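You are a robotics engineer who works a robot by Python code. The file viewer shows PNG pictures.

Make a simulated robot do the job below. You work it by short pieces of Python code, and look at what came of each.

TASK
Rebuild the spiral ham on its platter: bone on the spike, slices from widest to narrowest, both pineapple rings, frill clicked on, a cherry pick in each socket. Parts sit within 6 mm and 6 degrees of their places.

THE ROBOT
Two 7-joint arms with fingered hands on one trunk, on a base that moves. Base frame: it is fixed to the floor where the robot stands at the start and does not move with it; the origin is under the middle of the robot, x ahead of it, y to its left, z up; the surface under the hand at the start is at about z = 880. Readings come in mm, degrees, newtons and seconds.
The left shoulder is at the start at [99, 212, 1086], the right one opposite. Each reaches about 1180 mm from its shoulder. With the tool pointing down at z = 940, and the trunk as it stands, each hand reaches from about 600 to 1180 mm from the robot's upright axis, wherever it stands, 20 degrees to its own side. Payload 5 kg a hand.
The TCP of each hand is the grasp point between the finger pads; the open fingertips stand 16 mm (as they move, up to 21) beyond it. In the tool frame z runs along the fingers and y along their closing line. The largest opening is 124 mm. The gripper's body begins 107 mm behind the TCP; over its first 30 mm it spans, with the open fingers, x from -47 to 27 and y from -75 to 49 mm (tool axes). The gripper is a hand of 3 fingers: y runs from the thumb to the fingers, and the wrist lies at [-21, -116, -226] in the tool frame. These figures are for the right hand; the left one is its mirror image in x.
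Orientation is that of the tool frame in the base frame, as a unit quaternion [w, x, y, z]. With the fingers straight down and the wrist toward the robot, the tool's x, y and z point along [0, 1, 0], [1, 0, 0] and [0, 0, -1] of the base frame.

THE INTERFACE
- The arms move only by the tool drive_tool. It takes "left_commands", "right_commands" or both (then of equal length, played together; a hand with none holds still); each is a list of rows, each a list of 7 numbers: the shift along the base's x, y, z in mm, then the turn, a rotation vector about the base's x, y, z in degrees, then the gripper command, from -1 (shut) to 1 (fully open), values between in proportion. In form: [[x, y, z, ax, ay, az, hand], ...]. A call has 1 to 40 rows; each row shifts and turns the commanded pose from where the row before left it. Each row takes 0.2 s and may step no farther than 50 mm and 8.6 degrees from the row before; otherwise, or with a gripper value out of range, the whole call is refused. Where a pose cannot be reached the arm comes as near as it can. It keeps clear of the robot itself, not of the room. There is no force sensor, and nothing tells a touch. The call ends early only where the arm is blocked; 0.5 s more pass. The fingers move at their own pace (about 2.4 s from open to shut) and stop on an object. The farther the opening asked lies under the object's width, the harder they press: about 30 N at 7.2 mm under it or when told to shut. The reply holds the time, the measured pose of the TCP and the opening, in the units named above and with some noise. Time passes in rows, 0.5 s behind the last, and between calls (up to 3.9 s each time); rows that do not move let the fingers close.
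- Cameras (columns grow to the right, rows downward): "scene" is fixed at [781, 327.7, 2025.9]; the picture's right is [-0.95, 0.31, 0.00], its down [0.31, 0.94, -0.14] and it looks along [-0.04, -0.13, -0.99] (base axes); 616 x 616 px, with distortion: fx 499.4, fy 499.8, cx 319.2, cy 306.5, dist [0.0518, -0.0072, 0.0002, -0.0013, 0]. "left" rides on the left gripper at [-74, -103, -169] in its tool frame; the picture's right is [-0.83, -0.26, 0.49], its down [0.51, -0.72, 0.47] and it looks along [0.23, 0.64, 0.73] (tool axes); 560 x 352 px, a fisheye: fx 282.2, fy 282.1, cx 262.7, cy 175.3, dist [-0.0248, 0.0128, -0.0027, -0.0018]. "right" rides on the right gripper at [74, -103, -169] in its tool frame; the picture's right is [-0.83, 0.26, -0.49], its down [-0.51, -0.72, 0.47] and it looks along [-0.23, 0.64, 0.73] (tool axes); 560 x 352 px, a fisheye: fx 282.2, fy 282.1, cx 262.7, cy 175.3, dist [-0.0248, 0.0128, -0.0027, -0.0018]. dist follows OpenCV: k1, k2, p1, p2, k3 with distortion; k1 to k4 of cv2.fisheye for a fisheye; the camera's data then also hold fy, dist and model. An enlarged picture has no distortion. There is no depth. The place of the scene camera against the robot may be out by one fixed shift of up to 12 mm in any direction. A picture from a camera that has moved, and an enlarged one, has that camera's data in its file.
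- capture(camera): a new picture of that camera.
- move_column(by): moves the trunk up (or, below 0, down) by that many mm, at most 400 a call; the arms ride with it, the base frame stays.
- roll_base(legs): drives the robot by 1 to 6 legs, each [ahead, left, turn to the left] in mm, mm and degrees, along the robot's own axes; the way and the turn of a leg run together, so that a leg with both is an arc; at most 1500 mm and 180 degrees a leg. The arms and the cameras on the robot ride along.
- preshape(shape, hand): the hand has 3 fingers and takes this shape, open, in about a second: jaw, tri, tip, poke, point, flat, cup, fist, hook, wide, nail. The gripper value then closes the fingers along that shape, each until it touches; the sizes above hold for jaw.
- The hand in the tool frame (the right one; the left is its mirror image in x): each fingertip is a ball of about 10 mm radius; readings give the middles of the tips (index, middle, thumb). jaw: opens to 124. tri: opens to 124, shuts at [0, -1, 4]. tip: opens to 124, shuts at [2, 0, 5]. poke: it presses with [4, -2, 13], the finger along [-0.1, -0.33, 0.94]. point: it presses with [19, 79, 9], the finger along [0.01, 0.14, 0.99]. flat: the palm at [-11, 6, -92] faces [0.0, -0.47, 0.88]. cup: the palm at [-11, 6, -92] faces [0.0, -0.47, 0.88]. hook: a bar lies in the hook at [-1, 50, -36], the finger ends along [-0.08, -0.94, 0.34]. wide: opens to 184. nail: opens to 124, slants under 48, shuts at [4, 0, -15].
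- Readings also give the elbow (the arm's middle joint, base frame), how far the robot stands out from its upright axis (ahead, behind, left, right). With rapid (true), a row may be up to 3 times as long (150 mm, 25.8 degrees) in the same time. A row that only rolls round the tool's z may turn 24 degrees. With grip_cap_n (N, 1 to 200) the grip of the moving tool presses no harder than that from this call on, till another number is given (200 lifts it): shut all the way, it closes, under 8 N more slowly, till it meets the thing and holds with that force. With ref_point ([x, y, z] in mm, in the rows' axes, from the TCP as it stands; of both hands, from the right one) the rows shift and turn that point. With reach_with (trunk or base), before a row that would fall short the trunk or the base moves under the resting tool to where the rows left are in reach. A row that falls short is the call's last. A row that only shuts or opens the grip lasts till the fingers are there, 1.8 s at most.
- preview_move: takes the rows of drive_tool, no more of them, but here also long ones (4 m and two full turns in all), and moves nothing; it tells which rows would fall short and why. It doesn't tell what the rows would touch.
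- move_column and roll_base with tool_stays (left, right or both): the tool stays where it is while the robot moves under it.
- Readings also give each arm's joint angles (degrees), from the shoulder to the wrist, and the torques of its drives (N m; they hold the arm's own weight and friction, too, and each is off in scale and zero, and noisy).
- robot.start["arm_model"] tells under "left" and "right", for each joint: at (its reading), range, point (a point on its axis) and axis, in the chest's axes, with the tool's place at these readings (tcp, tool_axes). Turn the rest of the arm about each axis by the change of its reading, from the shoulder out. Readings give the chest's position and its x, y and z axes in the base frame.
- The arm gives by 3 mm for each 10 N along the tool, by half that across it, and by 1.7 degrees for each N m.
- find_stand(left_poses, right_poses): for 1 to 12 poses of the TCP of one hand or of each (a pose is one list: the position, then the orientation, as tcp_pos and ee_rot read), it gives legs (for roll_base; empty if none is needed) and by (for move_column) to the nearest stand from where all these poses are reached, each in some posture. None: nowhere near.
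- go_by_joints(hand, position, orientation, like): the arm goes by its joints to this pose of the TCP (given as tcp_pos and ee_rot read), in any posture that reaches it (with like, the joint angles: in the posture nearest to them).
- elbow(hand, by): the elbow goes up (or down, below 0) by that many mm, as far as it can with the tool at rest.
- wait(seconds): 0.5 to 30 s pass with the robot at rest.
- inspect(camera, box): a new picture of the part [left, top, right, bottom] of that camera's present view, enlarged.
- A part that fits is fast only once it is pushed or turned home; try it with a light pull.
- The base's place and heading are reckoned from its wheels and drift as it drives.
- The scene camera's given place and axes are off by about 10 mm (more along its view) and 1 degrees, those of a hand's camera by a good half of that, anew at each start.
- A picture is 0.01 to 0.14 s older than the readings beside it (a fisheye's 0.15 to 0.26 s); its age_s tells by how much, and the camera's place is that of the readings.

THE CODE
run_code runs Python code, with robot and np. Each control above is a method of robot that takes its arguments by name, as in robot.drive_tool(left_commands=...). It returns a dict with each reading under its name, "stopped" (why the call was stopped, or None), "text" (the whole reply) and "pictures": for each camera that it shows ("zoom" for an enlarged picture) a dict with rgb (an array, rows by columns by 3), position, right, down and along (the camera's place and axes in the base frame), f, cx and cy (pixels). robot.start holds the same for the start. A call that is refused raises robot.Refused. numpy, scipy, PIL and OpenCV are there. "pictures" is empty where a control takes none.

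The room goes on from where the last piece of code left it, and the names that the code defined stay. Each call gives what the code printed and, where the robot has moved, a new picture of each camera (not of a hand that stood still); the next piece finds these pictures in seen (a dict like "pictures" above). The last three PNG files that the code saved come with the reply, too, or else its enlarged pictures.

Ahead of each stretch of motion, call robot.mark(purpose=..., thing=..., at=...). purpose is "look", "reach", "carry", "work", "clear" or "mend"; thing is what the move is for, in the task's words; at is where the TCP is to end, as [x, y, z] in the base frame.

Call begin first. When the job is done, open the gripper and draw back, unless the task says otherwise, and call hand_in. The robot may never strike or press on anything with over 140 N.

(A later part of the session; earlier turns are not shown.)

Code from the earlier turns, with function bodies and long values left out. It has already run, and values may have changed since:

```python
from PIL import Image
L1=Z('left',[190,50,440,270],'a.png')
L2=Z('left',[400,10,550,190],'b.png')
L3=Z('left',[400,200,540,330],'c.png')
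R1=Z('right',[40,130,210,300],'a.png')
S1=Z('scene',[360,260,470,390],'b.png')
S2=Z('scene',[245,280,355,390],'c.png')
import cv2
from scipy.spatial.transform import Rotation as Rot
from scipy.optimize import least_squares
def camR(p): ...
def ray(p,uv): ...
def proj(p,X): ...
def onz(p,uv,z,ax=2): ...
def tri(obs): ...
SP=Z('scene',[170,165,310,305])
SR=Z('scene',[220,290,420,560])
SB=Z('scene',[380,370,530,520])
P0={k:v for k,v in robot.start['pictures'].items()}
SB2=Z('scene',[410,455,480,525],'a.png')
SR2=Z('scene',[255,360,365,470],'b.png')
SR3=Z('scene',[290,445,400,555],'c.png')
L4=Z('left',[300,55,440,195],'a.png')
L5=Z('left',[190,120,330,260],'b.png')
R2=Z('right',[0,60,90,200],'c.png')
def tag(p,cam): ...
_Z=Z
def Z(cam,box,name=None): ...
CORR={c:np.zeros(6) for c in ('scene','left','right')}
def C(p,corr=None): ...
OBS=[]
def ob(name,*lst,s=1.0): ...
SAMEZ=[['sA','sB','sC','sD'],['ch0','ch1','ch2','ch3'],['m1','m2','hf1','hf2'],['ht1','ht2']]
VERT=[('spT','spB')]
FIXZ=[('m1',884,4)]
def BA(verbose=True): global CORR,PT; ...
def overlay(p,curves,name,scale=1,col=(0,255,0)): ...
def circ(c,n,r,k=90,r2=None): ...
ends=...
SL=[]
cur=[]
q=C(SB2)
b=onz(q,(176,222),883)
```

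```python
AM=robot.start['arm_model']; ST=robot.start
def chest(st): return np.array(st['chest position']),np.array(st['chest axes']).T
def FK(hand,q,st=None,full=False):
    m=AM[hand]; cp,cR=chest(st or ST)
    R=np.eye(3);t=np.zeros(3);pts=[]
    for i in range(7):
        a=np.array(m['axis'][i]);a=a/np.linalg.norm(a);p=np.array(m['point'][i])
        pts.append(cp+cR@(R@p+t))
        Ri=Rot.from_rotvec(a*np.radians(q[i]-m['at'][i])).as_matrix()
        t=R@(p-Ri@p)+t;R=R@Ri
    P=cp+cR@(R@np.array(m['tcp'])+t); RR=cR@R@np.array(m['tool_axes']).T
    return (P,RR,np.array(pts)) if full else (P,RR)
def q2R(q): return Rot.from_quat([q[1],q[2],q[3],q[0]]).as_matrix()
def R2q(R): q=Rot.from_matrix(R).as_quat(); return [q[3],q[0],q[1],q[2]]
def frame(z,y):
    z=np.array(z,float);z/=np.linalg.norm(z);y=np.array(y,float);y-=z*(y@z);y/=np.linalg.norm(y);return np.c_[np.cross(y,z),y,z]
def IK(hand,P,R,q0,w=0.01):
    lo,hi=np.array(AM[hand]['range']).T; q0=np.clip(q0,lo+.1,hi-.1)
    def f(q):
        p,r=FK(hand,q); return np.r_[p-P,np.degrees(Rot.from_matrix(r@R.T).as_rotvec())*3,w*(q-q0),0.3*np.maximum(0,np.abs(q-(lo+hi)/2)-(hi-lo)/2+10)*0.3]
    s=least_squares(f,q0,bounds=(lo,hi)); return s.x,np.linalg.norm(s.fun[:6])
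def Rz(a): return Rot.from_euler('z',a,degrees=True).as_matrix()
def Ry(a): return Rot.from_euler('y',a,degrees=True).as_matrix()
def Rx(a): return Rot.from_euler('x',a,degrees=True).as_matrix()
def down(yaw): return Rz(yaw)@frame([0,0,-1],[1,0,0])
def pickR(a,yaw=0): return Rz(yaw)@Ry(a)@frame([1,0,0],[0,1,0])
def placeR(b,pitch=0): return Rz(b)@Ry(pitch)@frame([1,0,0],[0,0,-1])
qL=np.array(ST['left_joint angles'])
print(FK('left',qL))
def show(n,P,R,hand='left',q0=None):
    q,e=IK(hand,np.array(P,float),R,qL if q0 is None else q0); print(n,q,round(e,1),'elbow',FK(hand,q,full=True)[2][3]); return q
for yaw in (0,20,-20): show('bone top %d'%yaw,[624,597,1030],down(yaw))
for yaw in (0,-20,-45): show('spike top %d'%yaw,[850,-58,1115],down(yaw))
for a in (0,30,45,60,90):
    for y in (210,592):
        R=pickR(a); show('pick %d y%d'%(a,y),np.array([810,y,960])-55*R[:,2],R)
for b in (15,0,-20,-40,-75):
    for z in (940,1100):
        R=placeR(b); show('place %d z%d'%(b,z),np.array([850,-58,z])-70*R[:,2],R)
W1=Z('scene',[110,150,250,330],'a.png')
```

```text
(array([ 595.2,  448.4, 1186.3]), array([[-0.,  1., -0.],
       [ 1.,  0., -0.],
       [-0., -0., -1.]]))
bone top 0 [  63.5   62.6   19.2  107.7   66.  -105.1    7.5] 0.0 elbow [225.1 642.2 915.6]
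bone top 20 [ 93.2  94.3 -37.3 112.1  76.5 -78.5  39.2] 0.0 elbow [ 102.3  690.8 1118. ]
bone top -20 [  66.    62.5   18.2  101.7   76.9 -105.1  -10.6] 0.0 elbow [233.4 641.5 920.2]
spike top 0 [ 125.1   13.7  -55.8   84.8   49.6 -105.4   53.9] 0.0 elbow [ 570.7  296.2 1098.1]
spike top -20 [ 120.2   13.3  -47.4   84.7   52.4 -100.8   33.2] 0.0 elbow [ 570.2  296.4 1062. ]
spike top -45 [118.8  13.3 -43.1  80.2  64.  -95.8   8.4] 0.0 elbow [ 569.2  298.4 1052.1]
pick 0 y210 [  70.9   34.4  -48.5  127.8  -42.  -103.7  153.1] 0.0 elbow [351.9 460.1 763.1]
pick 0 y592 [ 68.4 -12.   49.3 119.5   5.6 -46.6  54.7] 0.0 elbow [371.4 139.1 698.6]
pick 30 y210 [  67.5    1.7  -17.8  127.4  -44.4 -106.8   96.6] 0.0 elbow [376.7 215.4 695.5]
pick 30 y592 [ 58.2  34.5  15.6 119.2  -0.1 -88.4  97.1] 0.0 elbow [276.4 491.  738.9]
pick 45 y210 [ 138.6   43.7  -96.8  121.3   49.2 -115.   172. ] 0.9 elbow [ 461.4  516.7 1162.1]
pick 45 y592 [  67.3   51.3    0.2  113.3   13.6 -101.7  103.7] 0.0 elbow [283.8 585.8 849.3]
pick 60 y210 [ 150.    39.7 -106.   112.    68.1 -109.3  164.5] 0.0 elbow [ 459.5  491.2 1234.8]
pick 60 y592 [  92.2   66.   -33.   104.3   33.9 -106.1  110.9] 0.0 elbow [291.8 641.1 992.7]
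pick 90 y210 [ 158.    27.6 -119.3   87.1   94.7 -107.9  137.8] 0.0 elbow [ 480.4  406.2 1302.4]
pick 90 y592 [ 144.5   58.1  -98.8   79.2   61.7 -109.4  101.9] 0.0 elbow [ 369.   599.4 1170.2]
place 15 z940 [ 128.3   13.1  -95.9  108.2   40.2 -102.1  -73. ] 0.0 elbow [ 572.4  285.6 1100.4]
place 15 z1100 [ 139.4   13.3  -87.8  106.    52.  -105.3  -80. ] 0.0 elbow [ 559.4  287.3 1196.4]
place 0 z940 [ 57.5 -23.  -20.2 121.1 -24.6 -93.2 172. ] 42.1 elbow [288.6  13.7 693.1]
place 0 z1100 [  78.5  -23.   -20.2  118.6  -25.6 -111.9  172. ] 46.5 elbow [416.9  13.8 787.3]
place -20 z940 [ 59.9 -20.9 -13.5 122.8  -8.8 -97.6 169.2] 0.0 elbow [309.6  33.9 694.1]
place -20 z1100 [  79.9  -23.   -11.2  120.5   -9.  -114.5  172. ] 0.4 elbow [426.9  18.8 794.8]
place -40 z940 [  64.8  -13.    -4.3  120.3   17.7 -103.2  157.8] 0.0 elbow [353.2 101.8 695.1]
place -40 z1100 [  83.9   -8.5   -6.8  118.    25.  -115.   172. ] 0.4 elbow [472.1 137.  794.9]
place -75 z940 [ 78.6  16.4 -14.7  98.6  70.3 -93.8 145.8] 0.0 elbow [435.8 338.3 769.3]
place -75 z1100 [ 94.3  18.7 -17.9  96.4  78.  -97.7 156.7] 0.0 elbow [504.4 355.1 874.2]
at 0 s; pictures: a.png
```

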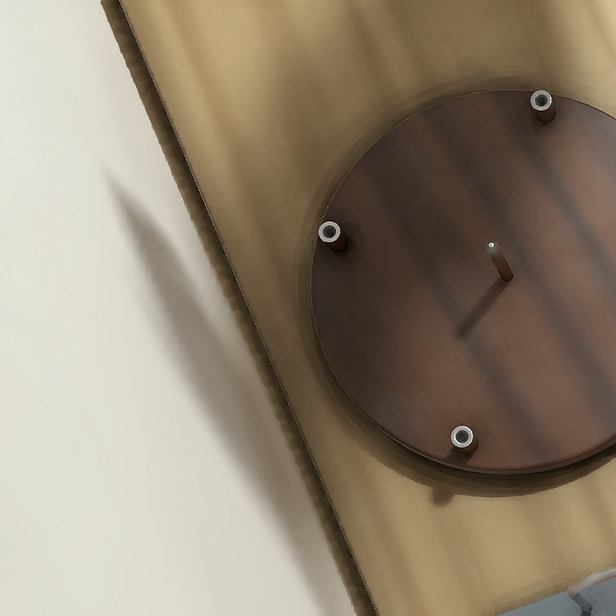

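```python
print('back edge',onz(C(W1),[(120,0),(380,616),(103,0),(358,616)],879))
def pickR(a,yaw=0): return Rz(yaw)@Ry(a)@frame([1,0,0],[0,-1,0])
q0=np.array([110,30,-60,100,40,-80,-20.])
for a in (30,45,60,75):
    for y in (210,400,592):
        R=pickR(a); show('pick %d y%d'%(a,y),np.array([810,y,960])-55*R[:,2],R,q0=q0)
q0=np.array([128,13,-96,108,40,-102,-73.])
for b in (15,0,-15,-30):
    for z in (940,1100):
        R=placeR(b); show('place %d z%d'%(b,z),np.array([850,-58,z])-70*R[:,2],R,q0=q0)
```

```text
back edge [[1048.4 -337.5  879. ]
 [ 999.   131.7  879. ]
 [1059.6 -341.2  879. ]
 [1012.7  127.2  879. ]]
pick 30 y210 [ 97.3  67.7 -51.9 124.4  70.6 -40.3 -53.1] 0.0 elbow [ 291.1  644.1 1005.6]
pick 30 y400 [ 62.1  42.8  12.7 113.   80.4 -79.  -89.9] 0.0 elbow [281.2 542.9 790.8]
pick 30 y592 [  67.3   42.5   26.9   92.2   83.9  -94.3 -109.2] 0.0 elbow [302.8 547.4 810.7]
pick 45 y210 [ 94.4  57.1 -38.2 116.3  81.6 -63.2 -55.6] 0.0 elbow [350.5 601.6 963.9]
pick 45 y400 [ 74.   53.1  -2.7 105.4  88.1 -81.8 -78.8] 0.0 elbow [303.6 593.9 880.6]
pick 45 y592 [ 75.7  52.   11.3  84.5  88.5 -96.9 -99. ] 0.0 elbow [309.5 593.6 886.1]
pick 60 y210 [ 98.5  48.2 -34.9 105.6  87.3 -80.8 -53.2] 0.0 elbow [408.6 554.8 957.5]
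pick 60 y400 [ 90.4  56.6 -20.8  94.9  95.6 -88.  -72.1] 0.0 elbow [340.8 604.3 953.4]
pick 60 y592 [ 92.   59.3 -13.6  73.4  96.4 -99.2 -92.5] 0.0 elbow [326.1 619.3 974.3]
pick 75 y210 [103.5  40.8 -34.9  93.   91.6 -94.3 -50.1] 0.0 elbow [456.4 509.2 968.8]
pick 75 y400 [ 101.    50.2  -27.4   82.1   96.3 -101.5  -67. ] 0.0 elbow [400.8 569.2 980. ]
pick 75 y592 [ 112.3   58.   -39.5   58.3  101.5 -105.7  -89.6] 0.0 elbow [ 370.3  605.6 1048.1]
place 15 z940 [ 128.2   13.1  -95.9  108.2   40.1 -102.2  -73.1] 0.0 elbow [ 572.4  285.7 1099.9]
place 15 z1100 [ 139.6   13.3  -88.   106.    52.2 -105.1  -79.9] 0.0 elbow [ 559.1  287.4 1197.8]
place 0 z940 [129.2  22.3 -97.1 117.1  37.1 -89.7 -82. ] 0.0 elbow [ 554.3  360.7 1106.4]
place 0 z1100 [137.7  22.5 -85.5 114.9  50.4 -94.7 -90.9] 0.0 elbow [ 544.4  362.1 1180.6]
place -15 z940 [129.8  32.1 -98.  122.2  36.  -73.9 -93.7] 0.0 elbow [ 522.2  436.2 1108.3]
place -15 z1100 [ 136.7   32.1  -84.3  119.9   52.3  -80.4 -104.1] 0.0 elbow [ 515.1  436.  1167.3]
place -30 z940 [ 130.8   41.   -99.3  122.6   40.1  -55.3 -109.4] 0.0 elbow [ 482.3  499.  1111.3]
place -30 z1100 [ 134.3   40.6  -82.1  120.3   59.1  -65.7 -122.4] 0.0 elbow [ 480.5  496.4 1145.7]
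at 0 s; pictures: none, as the robot has not moved
```

```python
LOG=[]
def upd(r):
    global ST
    ST=r; LOG.append({k:v for k,v in r.items() if k!='pictures'})
    for c,p in r.get('pictures',{}).items():
        if c in CORR: tag(p,c)
    return r
def pose(h): return np.array(ST[h+'_tcp_pos'],float),q2R(ST[h+'_ee_rot'])
def brief(h='left'):
    P,R=pose(h)
    print('t',ST['t'],'stopped',ST['stopped'],h,P,'z',np.round(R[:,2],3).tolist(),'y',np.round(R[:,1],3).tolist(),'w',ST[h+'_gripper_width'])
    print('  q',ST[h+'_joint angles'],'elbow',ST[h+'_elbow'],'chest',ST['chest position'],'base',ST['robot x, y, heading'])
robot.mark(purpose='reach',thing='bone',at=[624,597,1027])
r=upd(robot.move_column(by=140,tool_stays='both'))
print(r['text'])
```

```text
t: 2.8
left_tcp_pos: [597.3, 447.8, 1185.8]
left_ee_rot: [0.0, 0.707, 0.707, -0.001]
left_gripper_width: 123.7
left_shape: jaw
left_fingertips: [[-9.4, 70.7, 4.5], [16.2, 71.4, 4.9], [0.2, -72.2, 1.7]]
left_joint angles: [71.0, 76.1, -8.7, 121.0, 76.5, -94.5, 32.3]
left_joint torques: [21.64, 20.3, 16.15, -0.71, -0.48, 0.99, 0.14]
left_elbow: [183.2, 673.4, 1157.0]
right_tcp_pos: [777.3, -195.3, 1187.0]
right_ee_rot: [0.001, 0.707, 0.708, -0.001]
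right_gripper_width: 123.9
right_shape: jaw
right_fingertips: [[9.5, 71.7, 4.0], [-15.7, 72.3, 5.9], [-0.1, -71.7, 2.6]]
right_joint angles: [103.0, 39.5, -43.1, 105.2, 54.1, -104.8, 44.3]
right_joint torques: [40.0, -1.27, 13.16, -3.69, -0.5, -0.02, 0.14]
right_elbow: [453.8, -495.7, 1140.1]
trunk travel left (down, up): [-415.0, 148.0]
robot x, y, heading: [1.5, 0.2, -0.1]
stands out: [873.0, 266.0, 765.0, 593.0]
chest position: [58.8, 0.9, 1230.1]
chest axes: [[0.8775, 0.0, -0.4797], [0.0, 1.0, 0.0], [0.4797, 0.0, 0.8775]]
at 3 s; pictures: scene
```

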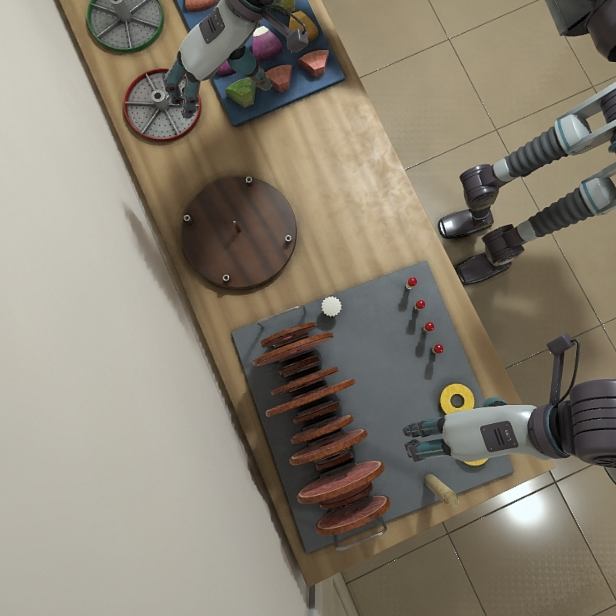

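```python
from scipy.spatial.transform import Slerp
GRIP={'left':1.0,'right':1.0}
def gw(w): return float(np.clip(2*w/124-1,-1,1))
def plan(hand,wps,win=2.0,start=None,wmax=8.0):
    """wps: (P,R,g,v[,minrows]); v in mm per row. Returns poses per row, smoothed."""
    P,R=start or pose(hand); g=GRIP[hand]
    T=[0];Ps=[P];Rs=[R];Gs=[g]
    for w in wps:
        p=Ps[-1] if w[0] is None else np.array(w[0],float); r=Rs[-1] if w[1] is None else w[1]; gg=Gs[-1] if w[2] is None else w[2]
        d=max(np.linalg.norm(p-Ps[-1])/w[3],np.degrees(Rot.from_matrix(r@Rs[-1].T).magnitude())/wmax,w[4] if len(w)>4 else 1e-3)
        T.append(T[-1]+d);Ps.append(p);Rs.append(r);Gs.append(gg)
    T=np.array(T);Ps=np.array(Ps); n=int(np.ceil(T[-1]+win-1e-6)); T=T*(n-win)/T[-1]
    sl=Slerp(T,Rot.from_matrix(np.array(Rs))); out=[(P,R,g)]
    for k in range(1,n+1):
        ts=np.clip(k-np.linspace(0,win,21),0,T[-1])
        p=np.array([np.interp(ts,T,Ps[:,i]).mean() for i in range(3)]); r=sl(ts).mean().as_matrix()
        out.append((p,r,float(np.interp(min(k,T[-1]),T,Gs))))
    return out
def rows_of(tr): return [[*map(float,b[0]-a[0]),*map(float,np.degrees(Rot.from_matrix(b[1]@a[1].T).as_rotvec())),b[2]] for a,b in zip(tr[:-1],tr[1:])]
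def simik(hand,tr,every=1):
    q=np.array(ST[hand+'_joint angles'])
    for i,(p,r,g) in enumerate(tr):
        q,e=IK(hand,p,r,q)
        if i%every==0 or i==len(tr)-1: print(i,p,round(g,2),q,round(e,1),'elb',FK(hand,q,full=True)[2][3])
def go(hand,wps,win=2.0,check=True,quiet=False,extra=None,**kw):
    tr=plan(hand,wps,win); rows=rows_of(tr)+(extra or [])
    assert len(rows)<=40,len(rows)
    if check:
        pv=robot.preview_move(**{hand+'_commands':rows})
        if not previewok(pv): print('PREVIEW:',pv['text']); return None
    r=upd(robot.drive_tool(**{hand+'_commands':rows},**kw)); GRIP[hand]=rows[-1][6]
    if not quiet: print(len(rows),'rows'); brief(hand)
    return r
tr=plan('left',[([624,597,1125],down(-20),gw(62),40)])
print(np.array(rows_of(tr)))
pv=robot.preview_move(left_commands=rows_of(tr)); print(pv)
```

```text
[[  1.4   7.8  -3.2   0.   -0.   -1.    0.8]
 [  3.9  22.   -9.    0.   -0.   -3.    0.6]
 [  5.3  29.8 -12.2   0.   -0.   -4.    0.4]
 [  5.3  29.8 -12.2   0.   -0.   -4.    0.2]
 [  5.3  29.8 -12.2   0.   -0.   -4.    0. ]
 [  3.9  22.   -9.    0.   -0.   -3.    0. ]
 [  1.4   7.8  -3.2   0.   -0.   -1.    0. ]]
{'stopped': None, 'text': 'every row is in reach\nleft fingertips at the last pose, as now bent (base frame): [[686.0, 564.0, 1121.0], [694.0, 587.0, 1120.0], [555.0, 621.0, 1123.0]]', 'every row is in reach': '', 'left fingertips at the last pose, as now bent (base frame)': [[686.0, 564.0, 1121.0], [694.0, 587.0, 1120.0], [555.0, 621.0, 1123.0]], 'pictures': {}}
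at 3 s; pictures: scene
```

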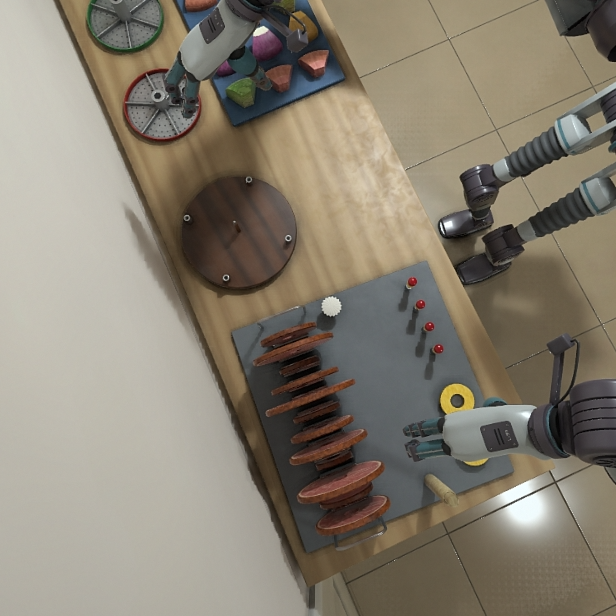

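```python
def previewok(pv): return pv['text'].startswith('every row is in reach')
def zat(cam,X,half,name=None,p=None):
    """zoom of half-size `half` px round the world point X"""
    p=p or tag(robot.capture(camera=cam)['pictures'][cam],cam)
    u,v=proj(C(p),X); H,W=p['rgb'].shape[:2]
    u=np.clip(u,half,W-half);v=np.clip(v,half,H-half)
    return Z(cam,[round(u-half),round(v-half),round(u+half),round(v+half)],name)
pl=tag(robot.capture(camera='left')['pictures']['left'],'left')
V0={n:zat('left',PT[n],30,p=pl) for n in ['ch0','ch1','ch2','ch3','frill','ring1','sA','sB','sC','sD','spT']}
robot.mark(purpose='reach',thing='bone',at=[624,597,1027])
go('left',[([624,597,1125],down(-20),gw(62),40)])
```

```text
7 rows
t 4.8 stopped None left [ 621.7  597.4 1124.6] z [-0.003, -0.002, -1.0] y [0.939, -0.343, -0.002] w 60.8
  q [44.9, 76.2, 13.4, 100.7, 88.0, -85.0, -9.7] elbow [139.5, 676.5, 1125.2] chest [58.8, -0.6, 1227.2] base [1.5, 0.2, -0.1]
at 5 s; pictures: scene, left, 034_zoom.png, 035_zoom.png, 036_zoom.png
```

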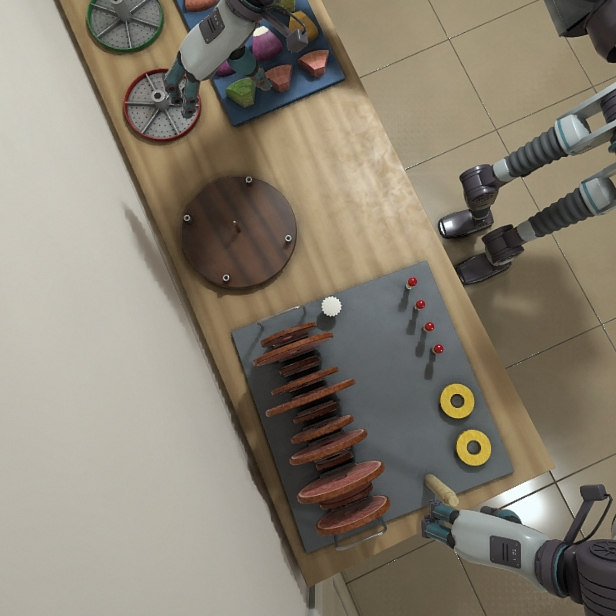

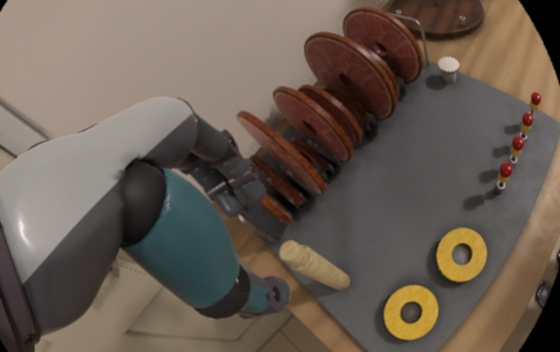

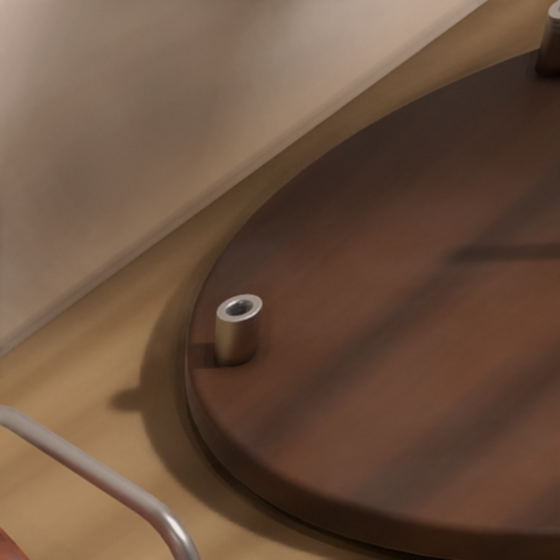

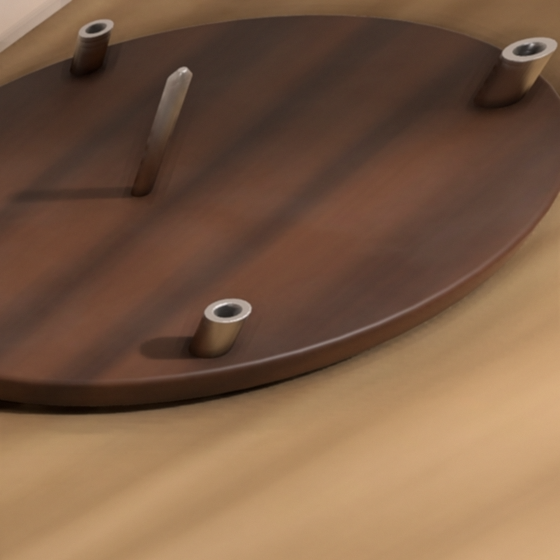

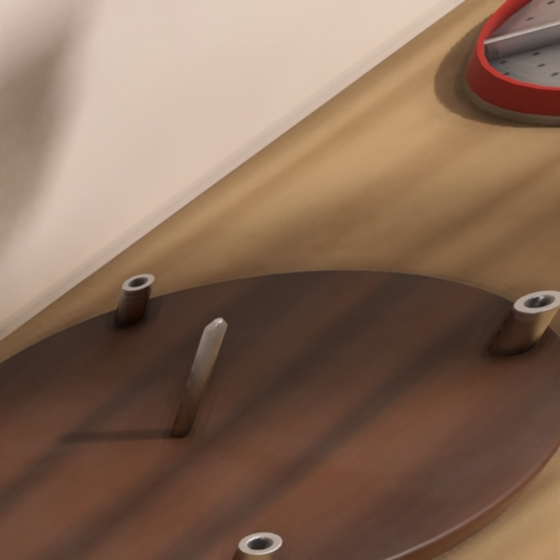

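```python
pl=tag(robot.capture(camera='left')['pictures']['left'],'left')
ps=tag(robot.capture(camera='scene')['pictures']['scene'],'scene')
PT['ring2']=onz(C(ps),(473,447),892)
V1={n:zat('left',PT[n],35,p=pl) for n in ['ch0','ch1','ch2','ch3','frill','ring1','ring2','sD']}
VS={n:zat('scene',PT[n],50,p=ps) for n in ['ch0','ch1','ch2','ch3','frill','ring1','ring2','sA','sB','sC','sD','spT']}
pr=tag(robot.capture(camera='right')['pictures']['right'],'right')
VR={n:zat('right',PT[n],35,p=pr) for n in ['sA','sB','sC','sD','spT']}
LB=Z('left',[265,215,365,315],'a.png')
def warp(p,X,half,n=200,ex=(0,-1,0),ey=(-1,0,0)):
    t=(np.arange(n)-(n-1)/2)*2*half/n; U,V=np.meshgrid(t,t)
    G=np.array(X)+U.reshape(-1,1)*np.array(ex)+V.reshape(-1,1)*np.array(ey)
    uv=proj(C(p),G).astype(np.float32).reshape(n,n,2)
    return cv2.remap(p['rgb'],uv[...,0],uv[...,1],cv2.INTER_CUBIC)
def cross(im):
    im=im.copy();n=im.shape[0];c=n//2
    for a,b in(((c-8,c),(c+8,c)),((c,c-8),(c,c+8))): cv2.line(im,a,b,(0,255,0),1)
    return im
def mosaic(ims,cols,name):
    ims=list(ims)
    while len(ims)%cols: ims.append(np.zeros_like(ims[0]))
    Image.fromarray(np.vstack([np.hstack(ims[i:i+cols]) for i in range(0,len(ims),cols)])).save(name)
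ims=[]
for V in (VS,VR,V0):
    for n in ['sA','sB','sC','sD','spT']: ims.append(cross(warp(V[n],PT[n],15)))
ims+=[cross(warp(VS['ring1'],PT['ring1'],50)),cross(warp(V0['ring1'],PT['ring1'],50)),cross(warp(V1['ring1'],PT['ring1'],50)),cross(warp(VS['ring2'],PT['ring2'],50)),cross(warp(V1['ring2'],PT['ring2'],50))]
mosaic(ims,5,'b.png')
def facing(p,X,half,n=200):
    d=X-C(p)['position'];d/=np.linalg.norm(d);ex=np.cross(d,[0,0,1.]);ex/=np.linalg.norm(ex);ey=np.cross(d,ex)
    return warp(p,X,half,n,ex,ey)
mosaic([cross(facing(V[n],PT[n],40)) for V in (VS,V0,V1) for n in ['ch0','ch1','ch2','ch3','frill']],5,'c.png')
```

```text
at 5 s; pictures: a.png, b.png, c.png
```

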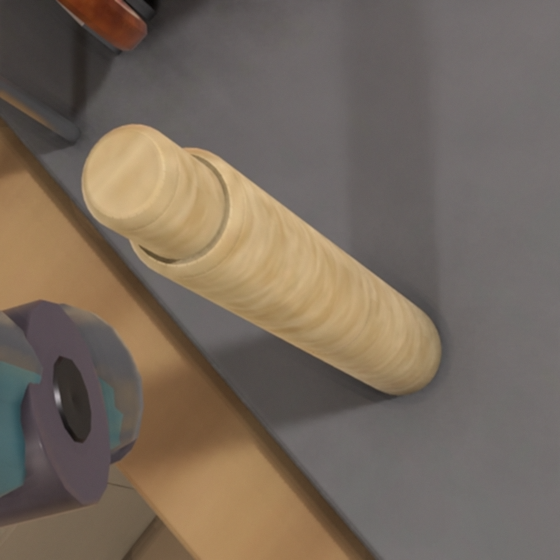

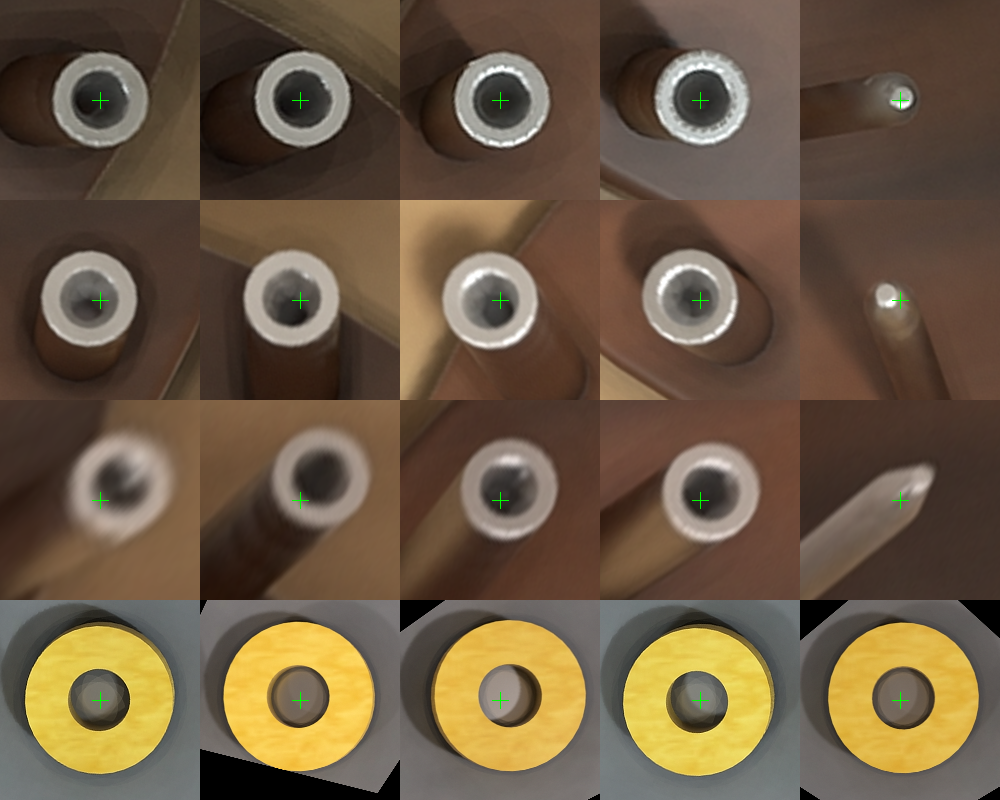

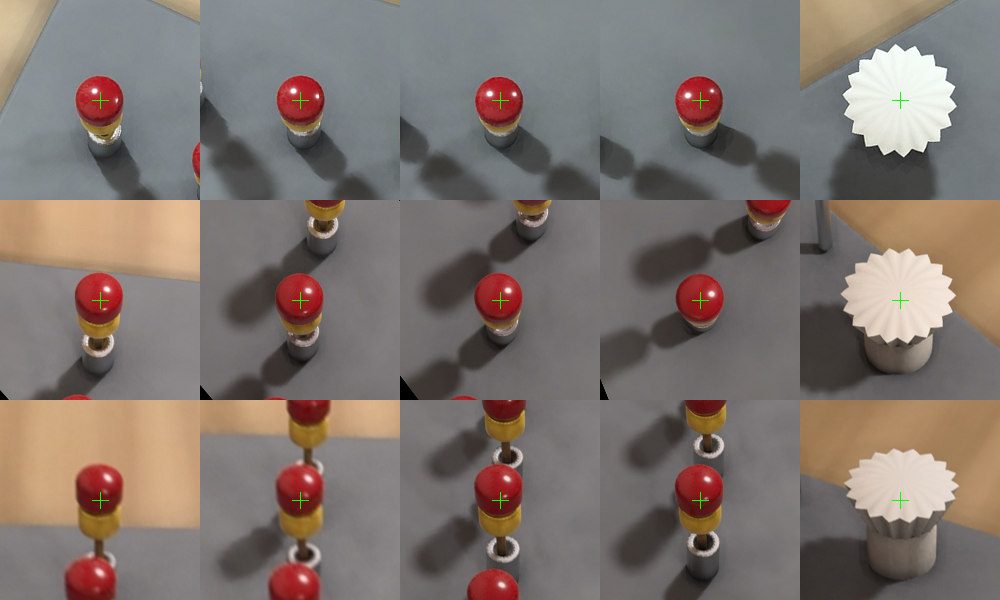

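```python
from scipy.ndimage import map_coordinates, gaussian_filter
def fitcirc(p,X,r,search=3.0,chan=None,sign=-1,ex=(0,-1,0),ey=(-1,0,0),arc=None,fixr=False,it=3):
    """fit a circle of about radius r on the plane through X; returns centre (world), r, rms"""
    X=np.array(X,float);ex=np.array(ex,float);ey=np.array(ey,float); q=C(p)
    im=p['rgb'].astype(float); g=im.mean(2) if chan is None else im@np.array(chan,float); g=gaussian_filter(g,0.8)
    th=np.radians(np.linspace(0,360,120,endpoint=False) if arc is None else np.concatenate([np.arange(a,b,2.) for a,b in arc]))
    D=np.outer(np.cos(th),ex)+np.outer(np.sin(th),ey)
    for k in range(it):
        rr=r+np.linspace(-search,search,61)
        uv=proj(q,(X+D[:,None,:]*rr[None,:,None]).reshape(-1,3))
        pr_=map_coordinates(g,[uv[:,1],uv[:,0]],order=1,mode='nearest').reshape(len(th),-1)
        gr=gaussian_filter(np.gradient(pr_,axis=1),(0,1))*sign if sign else np.abs(gaussian_filter(np.gradient(pr_,axis=1),(0,1)))
        j=gr.argmax(1); pts=np.c_[np.cos(th),np.sin(th)]*rr[j][:,None]
        f=lambda x:np.hypot(pts[:,0]-x[0],pts[:,1]-x[1])-(r if fixr else x[2])
        s=least_squares(f,[0,0,r],loss='cauchy',f_scale=0.25)
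        X=X+s.x[0]*ex+s.x[1]*ey; r=r if fixr else s.x[2]; search=max(search*0.6,1.0)
    return X,r,float(np.median(np.abs(s.fun)))
def obX(name,p,X,s=1.0): OBS.append((name,p,proj(C(p),X),s))
def patch2w(X,u,v,half,n=200): s=2*half/n; return np.array(X)+(u-99.5)*s*np.array([0,-1,0])+(v-99.5)*s*np.array([-1,0,0])
def facing2w(p,X,u,v,half,n=200):
    d=X-C(p)['position'];d/=np.linalg.norm(d);ex=np.cross(d,[0,0,1.]);ex/=np.linalg.norm(ex);ey=np.cross(d,ex); s=2*half/n
    return X+(u-(n-1)/2)*s*ex+(v-(n-1)/2)*s*ey
OBS=[o for o in OBS if not(o[0] in('ring1','frill') or (o[0] in('sA','sB','sC','sD') and o[1]['cam']=='scene'))]
for V,guess in ((VS,[(100,100)]*4),(VR,[(90,98)]*4),(V0,[(121,85),(121,78),(109,88),(111,92)])):
    for n,gs in zip(['sA','sB','sC','sD'],guess):
        X,r,e=fitcirc(V[n],patch2w(PT[n],*gs,15),7,1.5); print(n,X,round(r,2),round(e,2)); obX(n,V[n],X,0.6)
obX('spT',VR['spT'],patch2w(PT['spT'],86,95,15)); obX('spT',V0['spT'],patch2w(PT['spT'],122,75,15))
for V,n,gs in((VS,'ring1',(99,100)),(V0,'ring1',(98,96.5)),(V1,'ring1',(110,95.5)),(VS,'ring2',(97,101.5)),(V1,'ring2',(103.5,97.5))):
    X,r,e=fitcirc(V[n],patch2w(PT[n],*gs,50),37,2,chan=[.5,.5,-.3]); X2,r2,e2=fitcirc(V[n],X,15.3,1.5,chan=[.5,.5,-.3],sign=1)
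    print(n,X,round(r,2),round(e,2),X2,round(r2,2),round(e2,2)); obX(n,V[n],(X+X2)/2,0.7)
for i,(u,v) in enumerate([(99.5,88),(99.5,88),(98.5,88),(99,89)]): obX('ch%d'%i,V1['ch%d'%i],facing2w(V1['ch%d'%i],PT['ch%d'%i],u,v,40),2)
for i,(u,v) in enumerate([(99,97),(99.5,97),(98.5,97),(99.5,98.5)]): obX('ch%d'%i,V0['ch%d'%i],facing2w(V0['ch%d'%i],PT['ch%d'%i],u,v,40),2)
for V,(u,v) in ((VS,(100,100.5)),(V0,(98,96.5)),(V1,(101,85.5))): obX('frill',V['frill'],facing2w(V['frill'],PT['frill'],u,v,40),1)
ob('boneT',(SB2,(383,408)),(LB,(125,174)))
ob('hf3',(LB,(70,131)),(SR3,(505,402)),s=4)
OBS=[o for o in OBS if o[0]!='hf3']
SAMEZ.append(['ring1','ring2'])
def BA(verbose=True):
    global CORR,PT,VIEWC
    names=sorted({o[0] for o in OBS}); cams=['scene','left','right']
    key=lambda p:(p['cam'],)+tuple(np.round(p['position']/3).astype(int))
    views=sorted({key(o[1]) for o in OBS if o[1]['cam']!='scene'}); nv=len(views)
    x0=[CORR[c] for c in cams]+[np.zeros(6*nv)]
    for n in names: x0.append(tri([(C(o[1]),o[2]) for o in OBS if o[0]==n])[0])
    x0=np.concatenate(x0); o0=18+6*nv
    I=np.array([names.index(o[0]) for o in OBS]);K=np.array([cams.index(o[1]['cam']) for o in OBS]);Vv=np.array([views.index(key(o[1])) if o[1]['cam']!='scene' else nv for o in OBS])
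    RR=np.array([camR(o[1]) for o in OBS]);PP=np.array([o[1]['position'] for o in OBS]);DD=np.array([camR(o[1])@ray(o[1],o[2]) for o in OBS]);SS=np.array([o[3]*(0.0004 if o[1]['cam']=='scene' else 0.001) for o in OBS])
    def res(x,det=False):
        cs=x[:18].reshape(3,6); vs=np.vstack([x[18:o0].reshape(-1,6),np.zeros(6)]); X=x[o0:].reshape(-1,3)
        c=cs[K]+vs[Vv]
        v=Rot.from_rotvec(np.radians(c[:,:3])).apply(np.einsum('nij,nj->ni',RR,X[I]-PP)-c[:,3:]); n=np.linalg.norm(v,axis=1)
        e=v/n[:,None]-DD
        if det: return np.linalg.norm(e,axis=1)*n
        r=list((e/SS[:,None]).ravel())+list(cs[0][:3]/1.0)+list(cs[0][3:]/12)
        for k in (1,2): r+=list(cs[k][:3]/0.5)+list(cs[k][3:]/4)
        r+=list((vs[:-1,:3]/0.08).ravel())+list((vs[:-1,3:]/0.4).ravel())
        g=lambda n:X[names.index(n)]
        for grp in SAMEZ:
            z=np.array([g(n)[2] for n in grp]); r+=list((z-z.mean())/0.3)
        for a,b in VERT: r+=list((g(a)-g(b))[:2]/0.5)
        for n,z,s in FIXZ: r.append((g(n)[2]-z)/s)
        return np.array(r)
    sol=least_squares(res,x0,loss='soft_l1',f_scale=2)
    CORR={c:sol.x[6*i:6*i+6] for i,c in enumerate(cams)}
    PT={n:sol.x[o0+3*i:o0+3+3*i] for i,n in enumerate(names)}
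    sd=np.sqrt(np.diag(np.linalg.inv(sol.jac.T@sol.jac)))
    if verbose:
        dd=res(sol.x,True)
        for i,c in enumerate(cams): print(c,np.round(CORR[c],2).tolist(),'sd',np.round(sd[6*i:6*i+6],2).tolist())
        print('views',np.round(sol.x[18:o0].reshape(-1,6),2).tolist())
        for i,n in enumerate(names): print(n,PT[n],'sd',sd[o0+3*i:o0+3+3*i],'res',dd[I==i])
BA()
```

```text
sA [ 792.5 -159.   916.5] 7.08 0.04
sB [ 951.6 -116.2  916.5] 7.1 0.03
sC [908.8  42.9 916.6] 7.09 0.04
sD [749.5   0.1 916.5] 6.9 0.07
sA [ 792.6 -157.3  916.5] 7.13 0.03
sB [ 951.6 -114.5  916.5] 7.13 0.03
sC [908.6  44.6 916.6] 7.15 0.04
sD [749.8   1.8 916.5] 7.12 0.03
sA [ 794.5 -161.8  916.5] 7.54 0.34
sB [ 954.7 -118.9  916.5] 7.2 0.13
sC [910.4  41.8 916.6] 7.29 0.13
sD [750.4  -1.3 916.5] 7.25 0.1
ring1 [510.1 459.3 891. ] 36.91 0.04 [510.1 459.3 891. ] 15.53 0.03
ring1 [511.8 459.5 891. ] 37.48 0.14 [511.8 459.8 891. ] 15.67 0.03
ring1 [512.3 453.8 891. ] 37.75 0.03 [512.2 453.8 891. ] 15.85 0.03
ring2 [512.3 562.1 892. ] 36.9 0.03 [512.3 562.1 892. ] 15.52 0.03
ring2 [514.4 558.9 892. ] 37.6 0.04 [514.4 558.9 892. ] 15.72 0.03
scene [-0.43, -0.21, -0.03, -5.04, -2.78, 24.17] sd [0.24, 0.32, 0.25, 5.83, 4.83, 5.03]
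left [0.13, 0.45, 0.16, -0.78, -1.38, 3.62] sd [0.19, 0.2, 0.23, 2.61, 2.65, 3.1]
right [-0.18, 0.13, 0.11, 0.62, 3.14, -4.79] sd [0.27, 0.26, 0.25, 3.22, 3.21, 3.05]
views [[-0.06, -0.03, 0.08, -0.13, -0.08, -0.16], [-0.01, 0.01, -0.05, 0.02, -0.08, 0.04], [0.09, 0.03, -0.02, 0.1, 0.15, 0.15], [-0.03, 0.05, -0.03, -0.15, -0.12, -0.06], [0.03, -0.04, 0.03, 0.16, 0.15, 0.02]]
boneT [ 621.7  596.5 1071.7] sd [2.6 2.5 3.3] res [0.1 0. ]
ch0 [523.7 186.  945.9] sd [2.8 2.6 3. ] res [0.3 0.2 0.3 0.2]
ch1 [524.  237.7 946. ] sd [2.8 2.5 3. ] res [0.2 0.2 0.3 0.2]
ch2 [522.  288.7 946. ] sd [2.7 2.5 3. ] res [0.1 0.2 0.2 0.3]
ch3 [520.4 339.  946. ] sd [2.7 2.5 3. ] res [0.2 0.2 0.1 0.2]
frill [704.2 178.8 921.5] sd [2.4 2.3 3.1] res [0.2 0.5 0.5]
hf1 [864.2 171.4 885.4] sd [2.5 2.4 3.1] res [0.5 1.2]
hf2 [763.1 168.4 885.4] sd [2.5 2.4 3.1] res [0.4 0.7 1.4]
ht1 [861.1 171.2 988.3] sd [2.5 2.4 3.1] res [1.3 0.9 1.6]
ht2 [765.3 168.3 988.3] sd [2.5 2.4 3.1] res [2.2 1.1 2.4]
m1 [461.9 142.6 885.4] sd [3.3 3.  3.1] res [0.3 0.3]
m2 [933.  157.5 885.3] sd [2.7 2.5 3.1] res [1.1 2.5]
ring1 [510.8 457.1 901.6] sd [2.8 2.6 3.3] res [0.1 0.1 0. ]
ring2 [512.8 558.8 901.6] sd [2.9 2.8 3.3] res [0.1 0.1]
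sA [ 789.6 -156.3  918. ] sd [3.2 3.3 3. ] res [0.4 0.2 0.1 0.1 0.1]
sB [ 947.6 -113.5  918. ] sd [3.2 3.2 3.1] res [0.2 0.8 0.  0.1 0.1]
sC [905.   44.6 918. ] sd [2.7 2.6 3. ] res [0.4 0.9 0.9 0.2 0.1 0.1]
sD [746.9   1.9 918. ] sd [2.7 2.7 3. ] res [0.2 0.4 0.1 0.1 0.1]
spB [847.  -56.  897.5] sd [2.9 2.9 3.5] res [1.5 0.6 3. ]
spT [847.1 -55.9 961.1] sd [2.8 2.8 3. ] res [0.1 0.5 0.3 0.3 0.8]
at 5 s; pictures: none, as the robot has not moved
```

```python
def tips(h='left'):
    P,R=pose(h); return P+np.array(ST[h+'_fingertips'])@R.T
def ballc(p,X,r): 
    d=X-C(p)['position']; return circ(X,d,r)
print(ST['left_fingertips'])
LF=Z('left',[190,150,370,330]); overlay(LF,[ballc(LF,X,10) for X in tips()]+[circ(PT['boneT'],[0,0,1],10),circ([*PT['boneT'][:2],885.4],[0,0,1],12.5),circ([*PT['boneT'][:2],1050],[0,0,1],12.5)],'a.png',2)
SF=Z('scene',[405,465,525,585]); overlay(SF,[ballc(SF,X,10) for X in tips()]+[circ([*PT['boneT'][:2],885.4],[0,0,1],12.5)],'b.png',2)
SF2=Z('scene',[150,10,290,130]); overlay(SF2,[ballc(SF2,X,10) for X in tips('right')],'c.png',2)
```

```text
[[-8.3, 39.5, 4.9], [14.5, 40.3, 4.3], [-0.5, -39.7, 4.5]]
at 5 s; pictures: a.png, b.png, c.png
```

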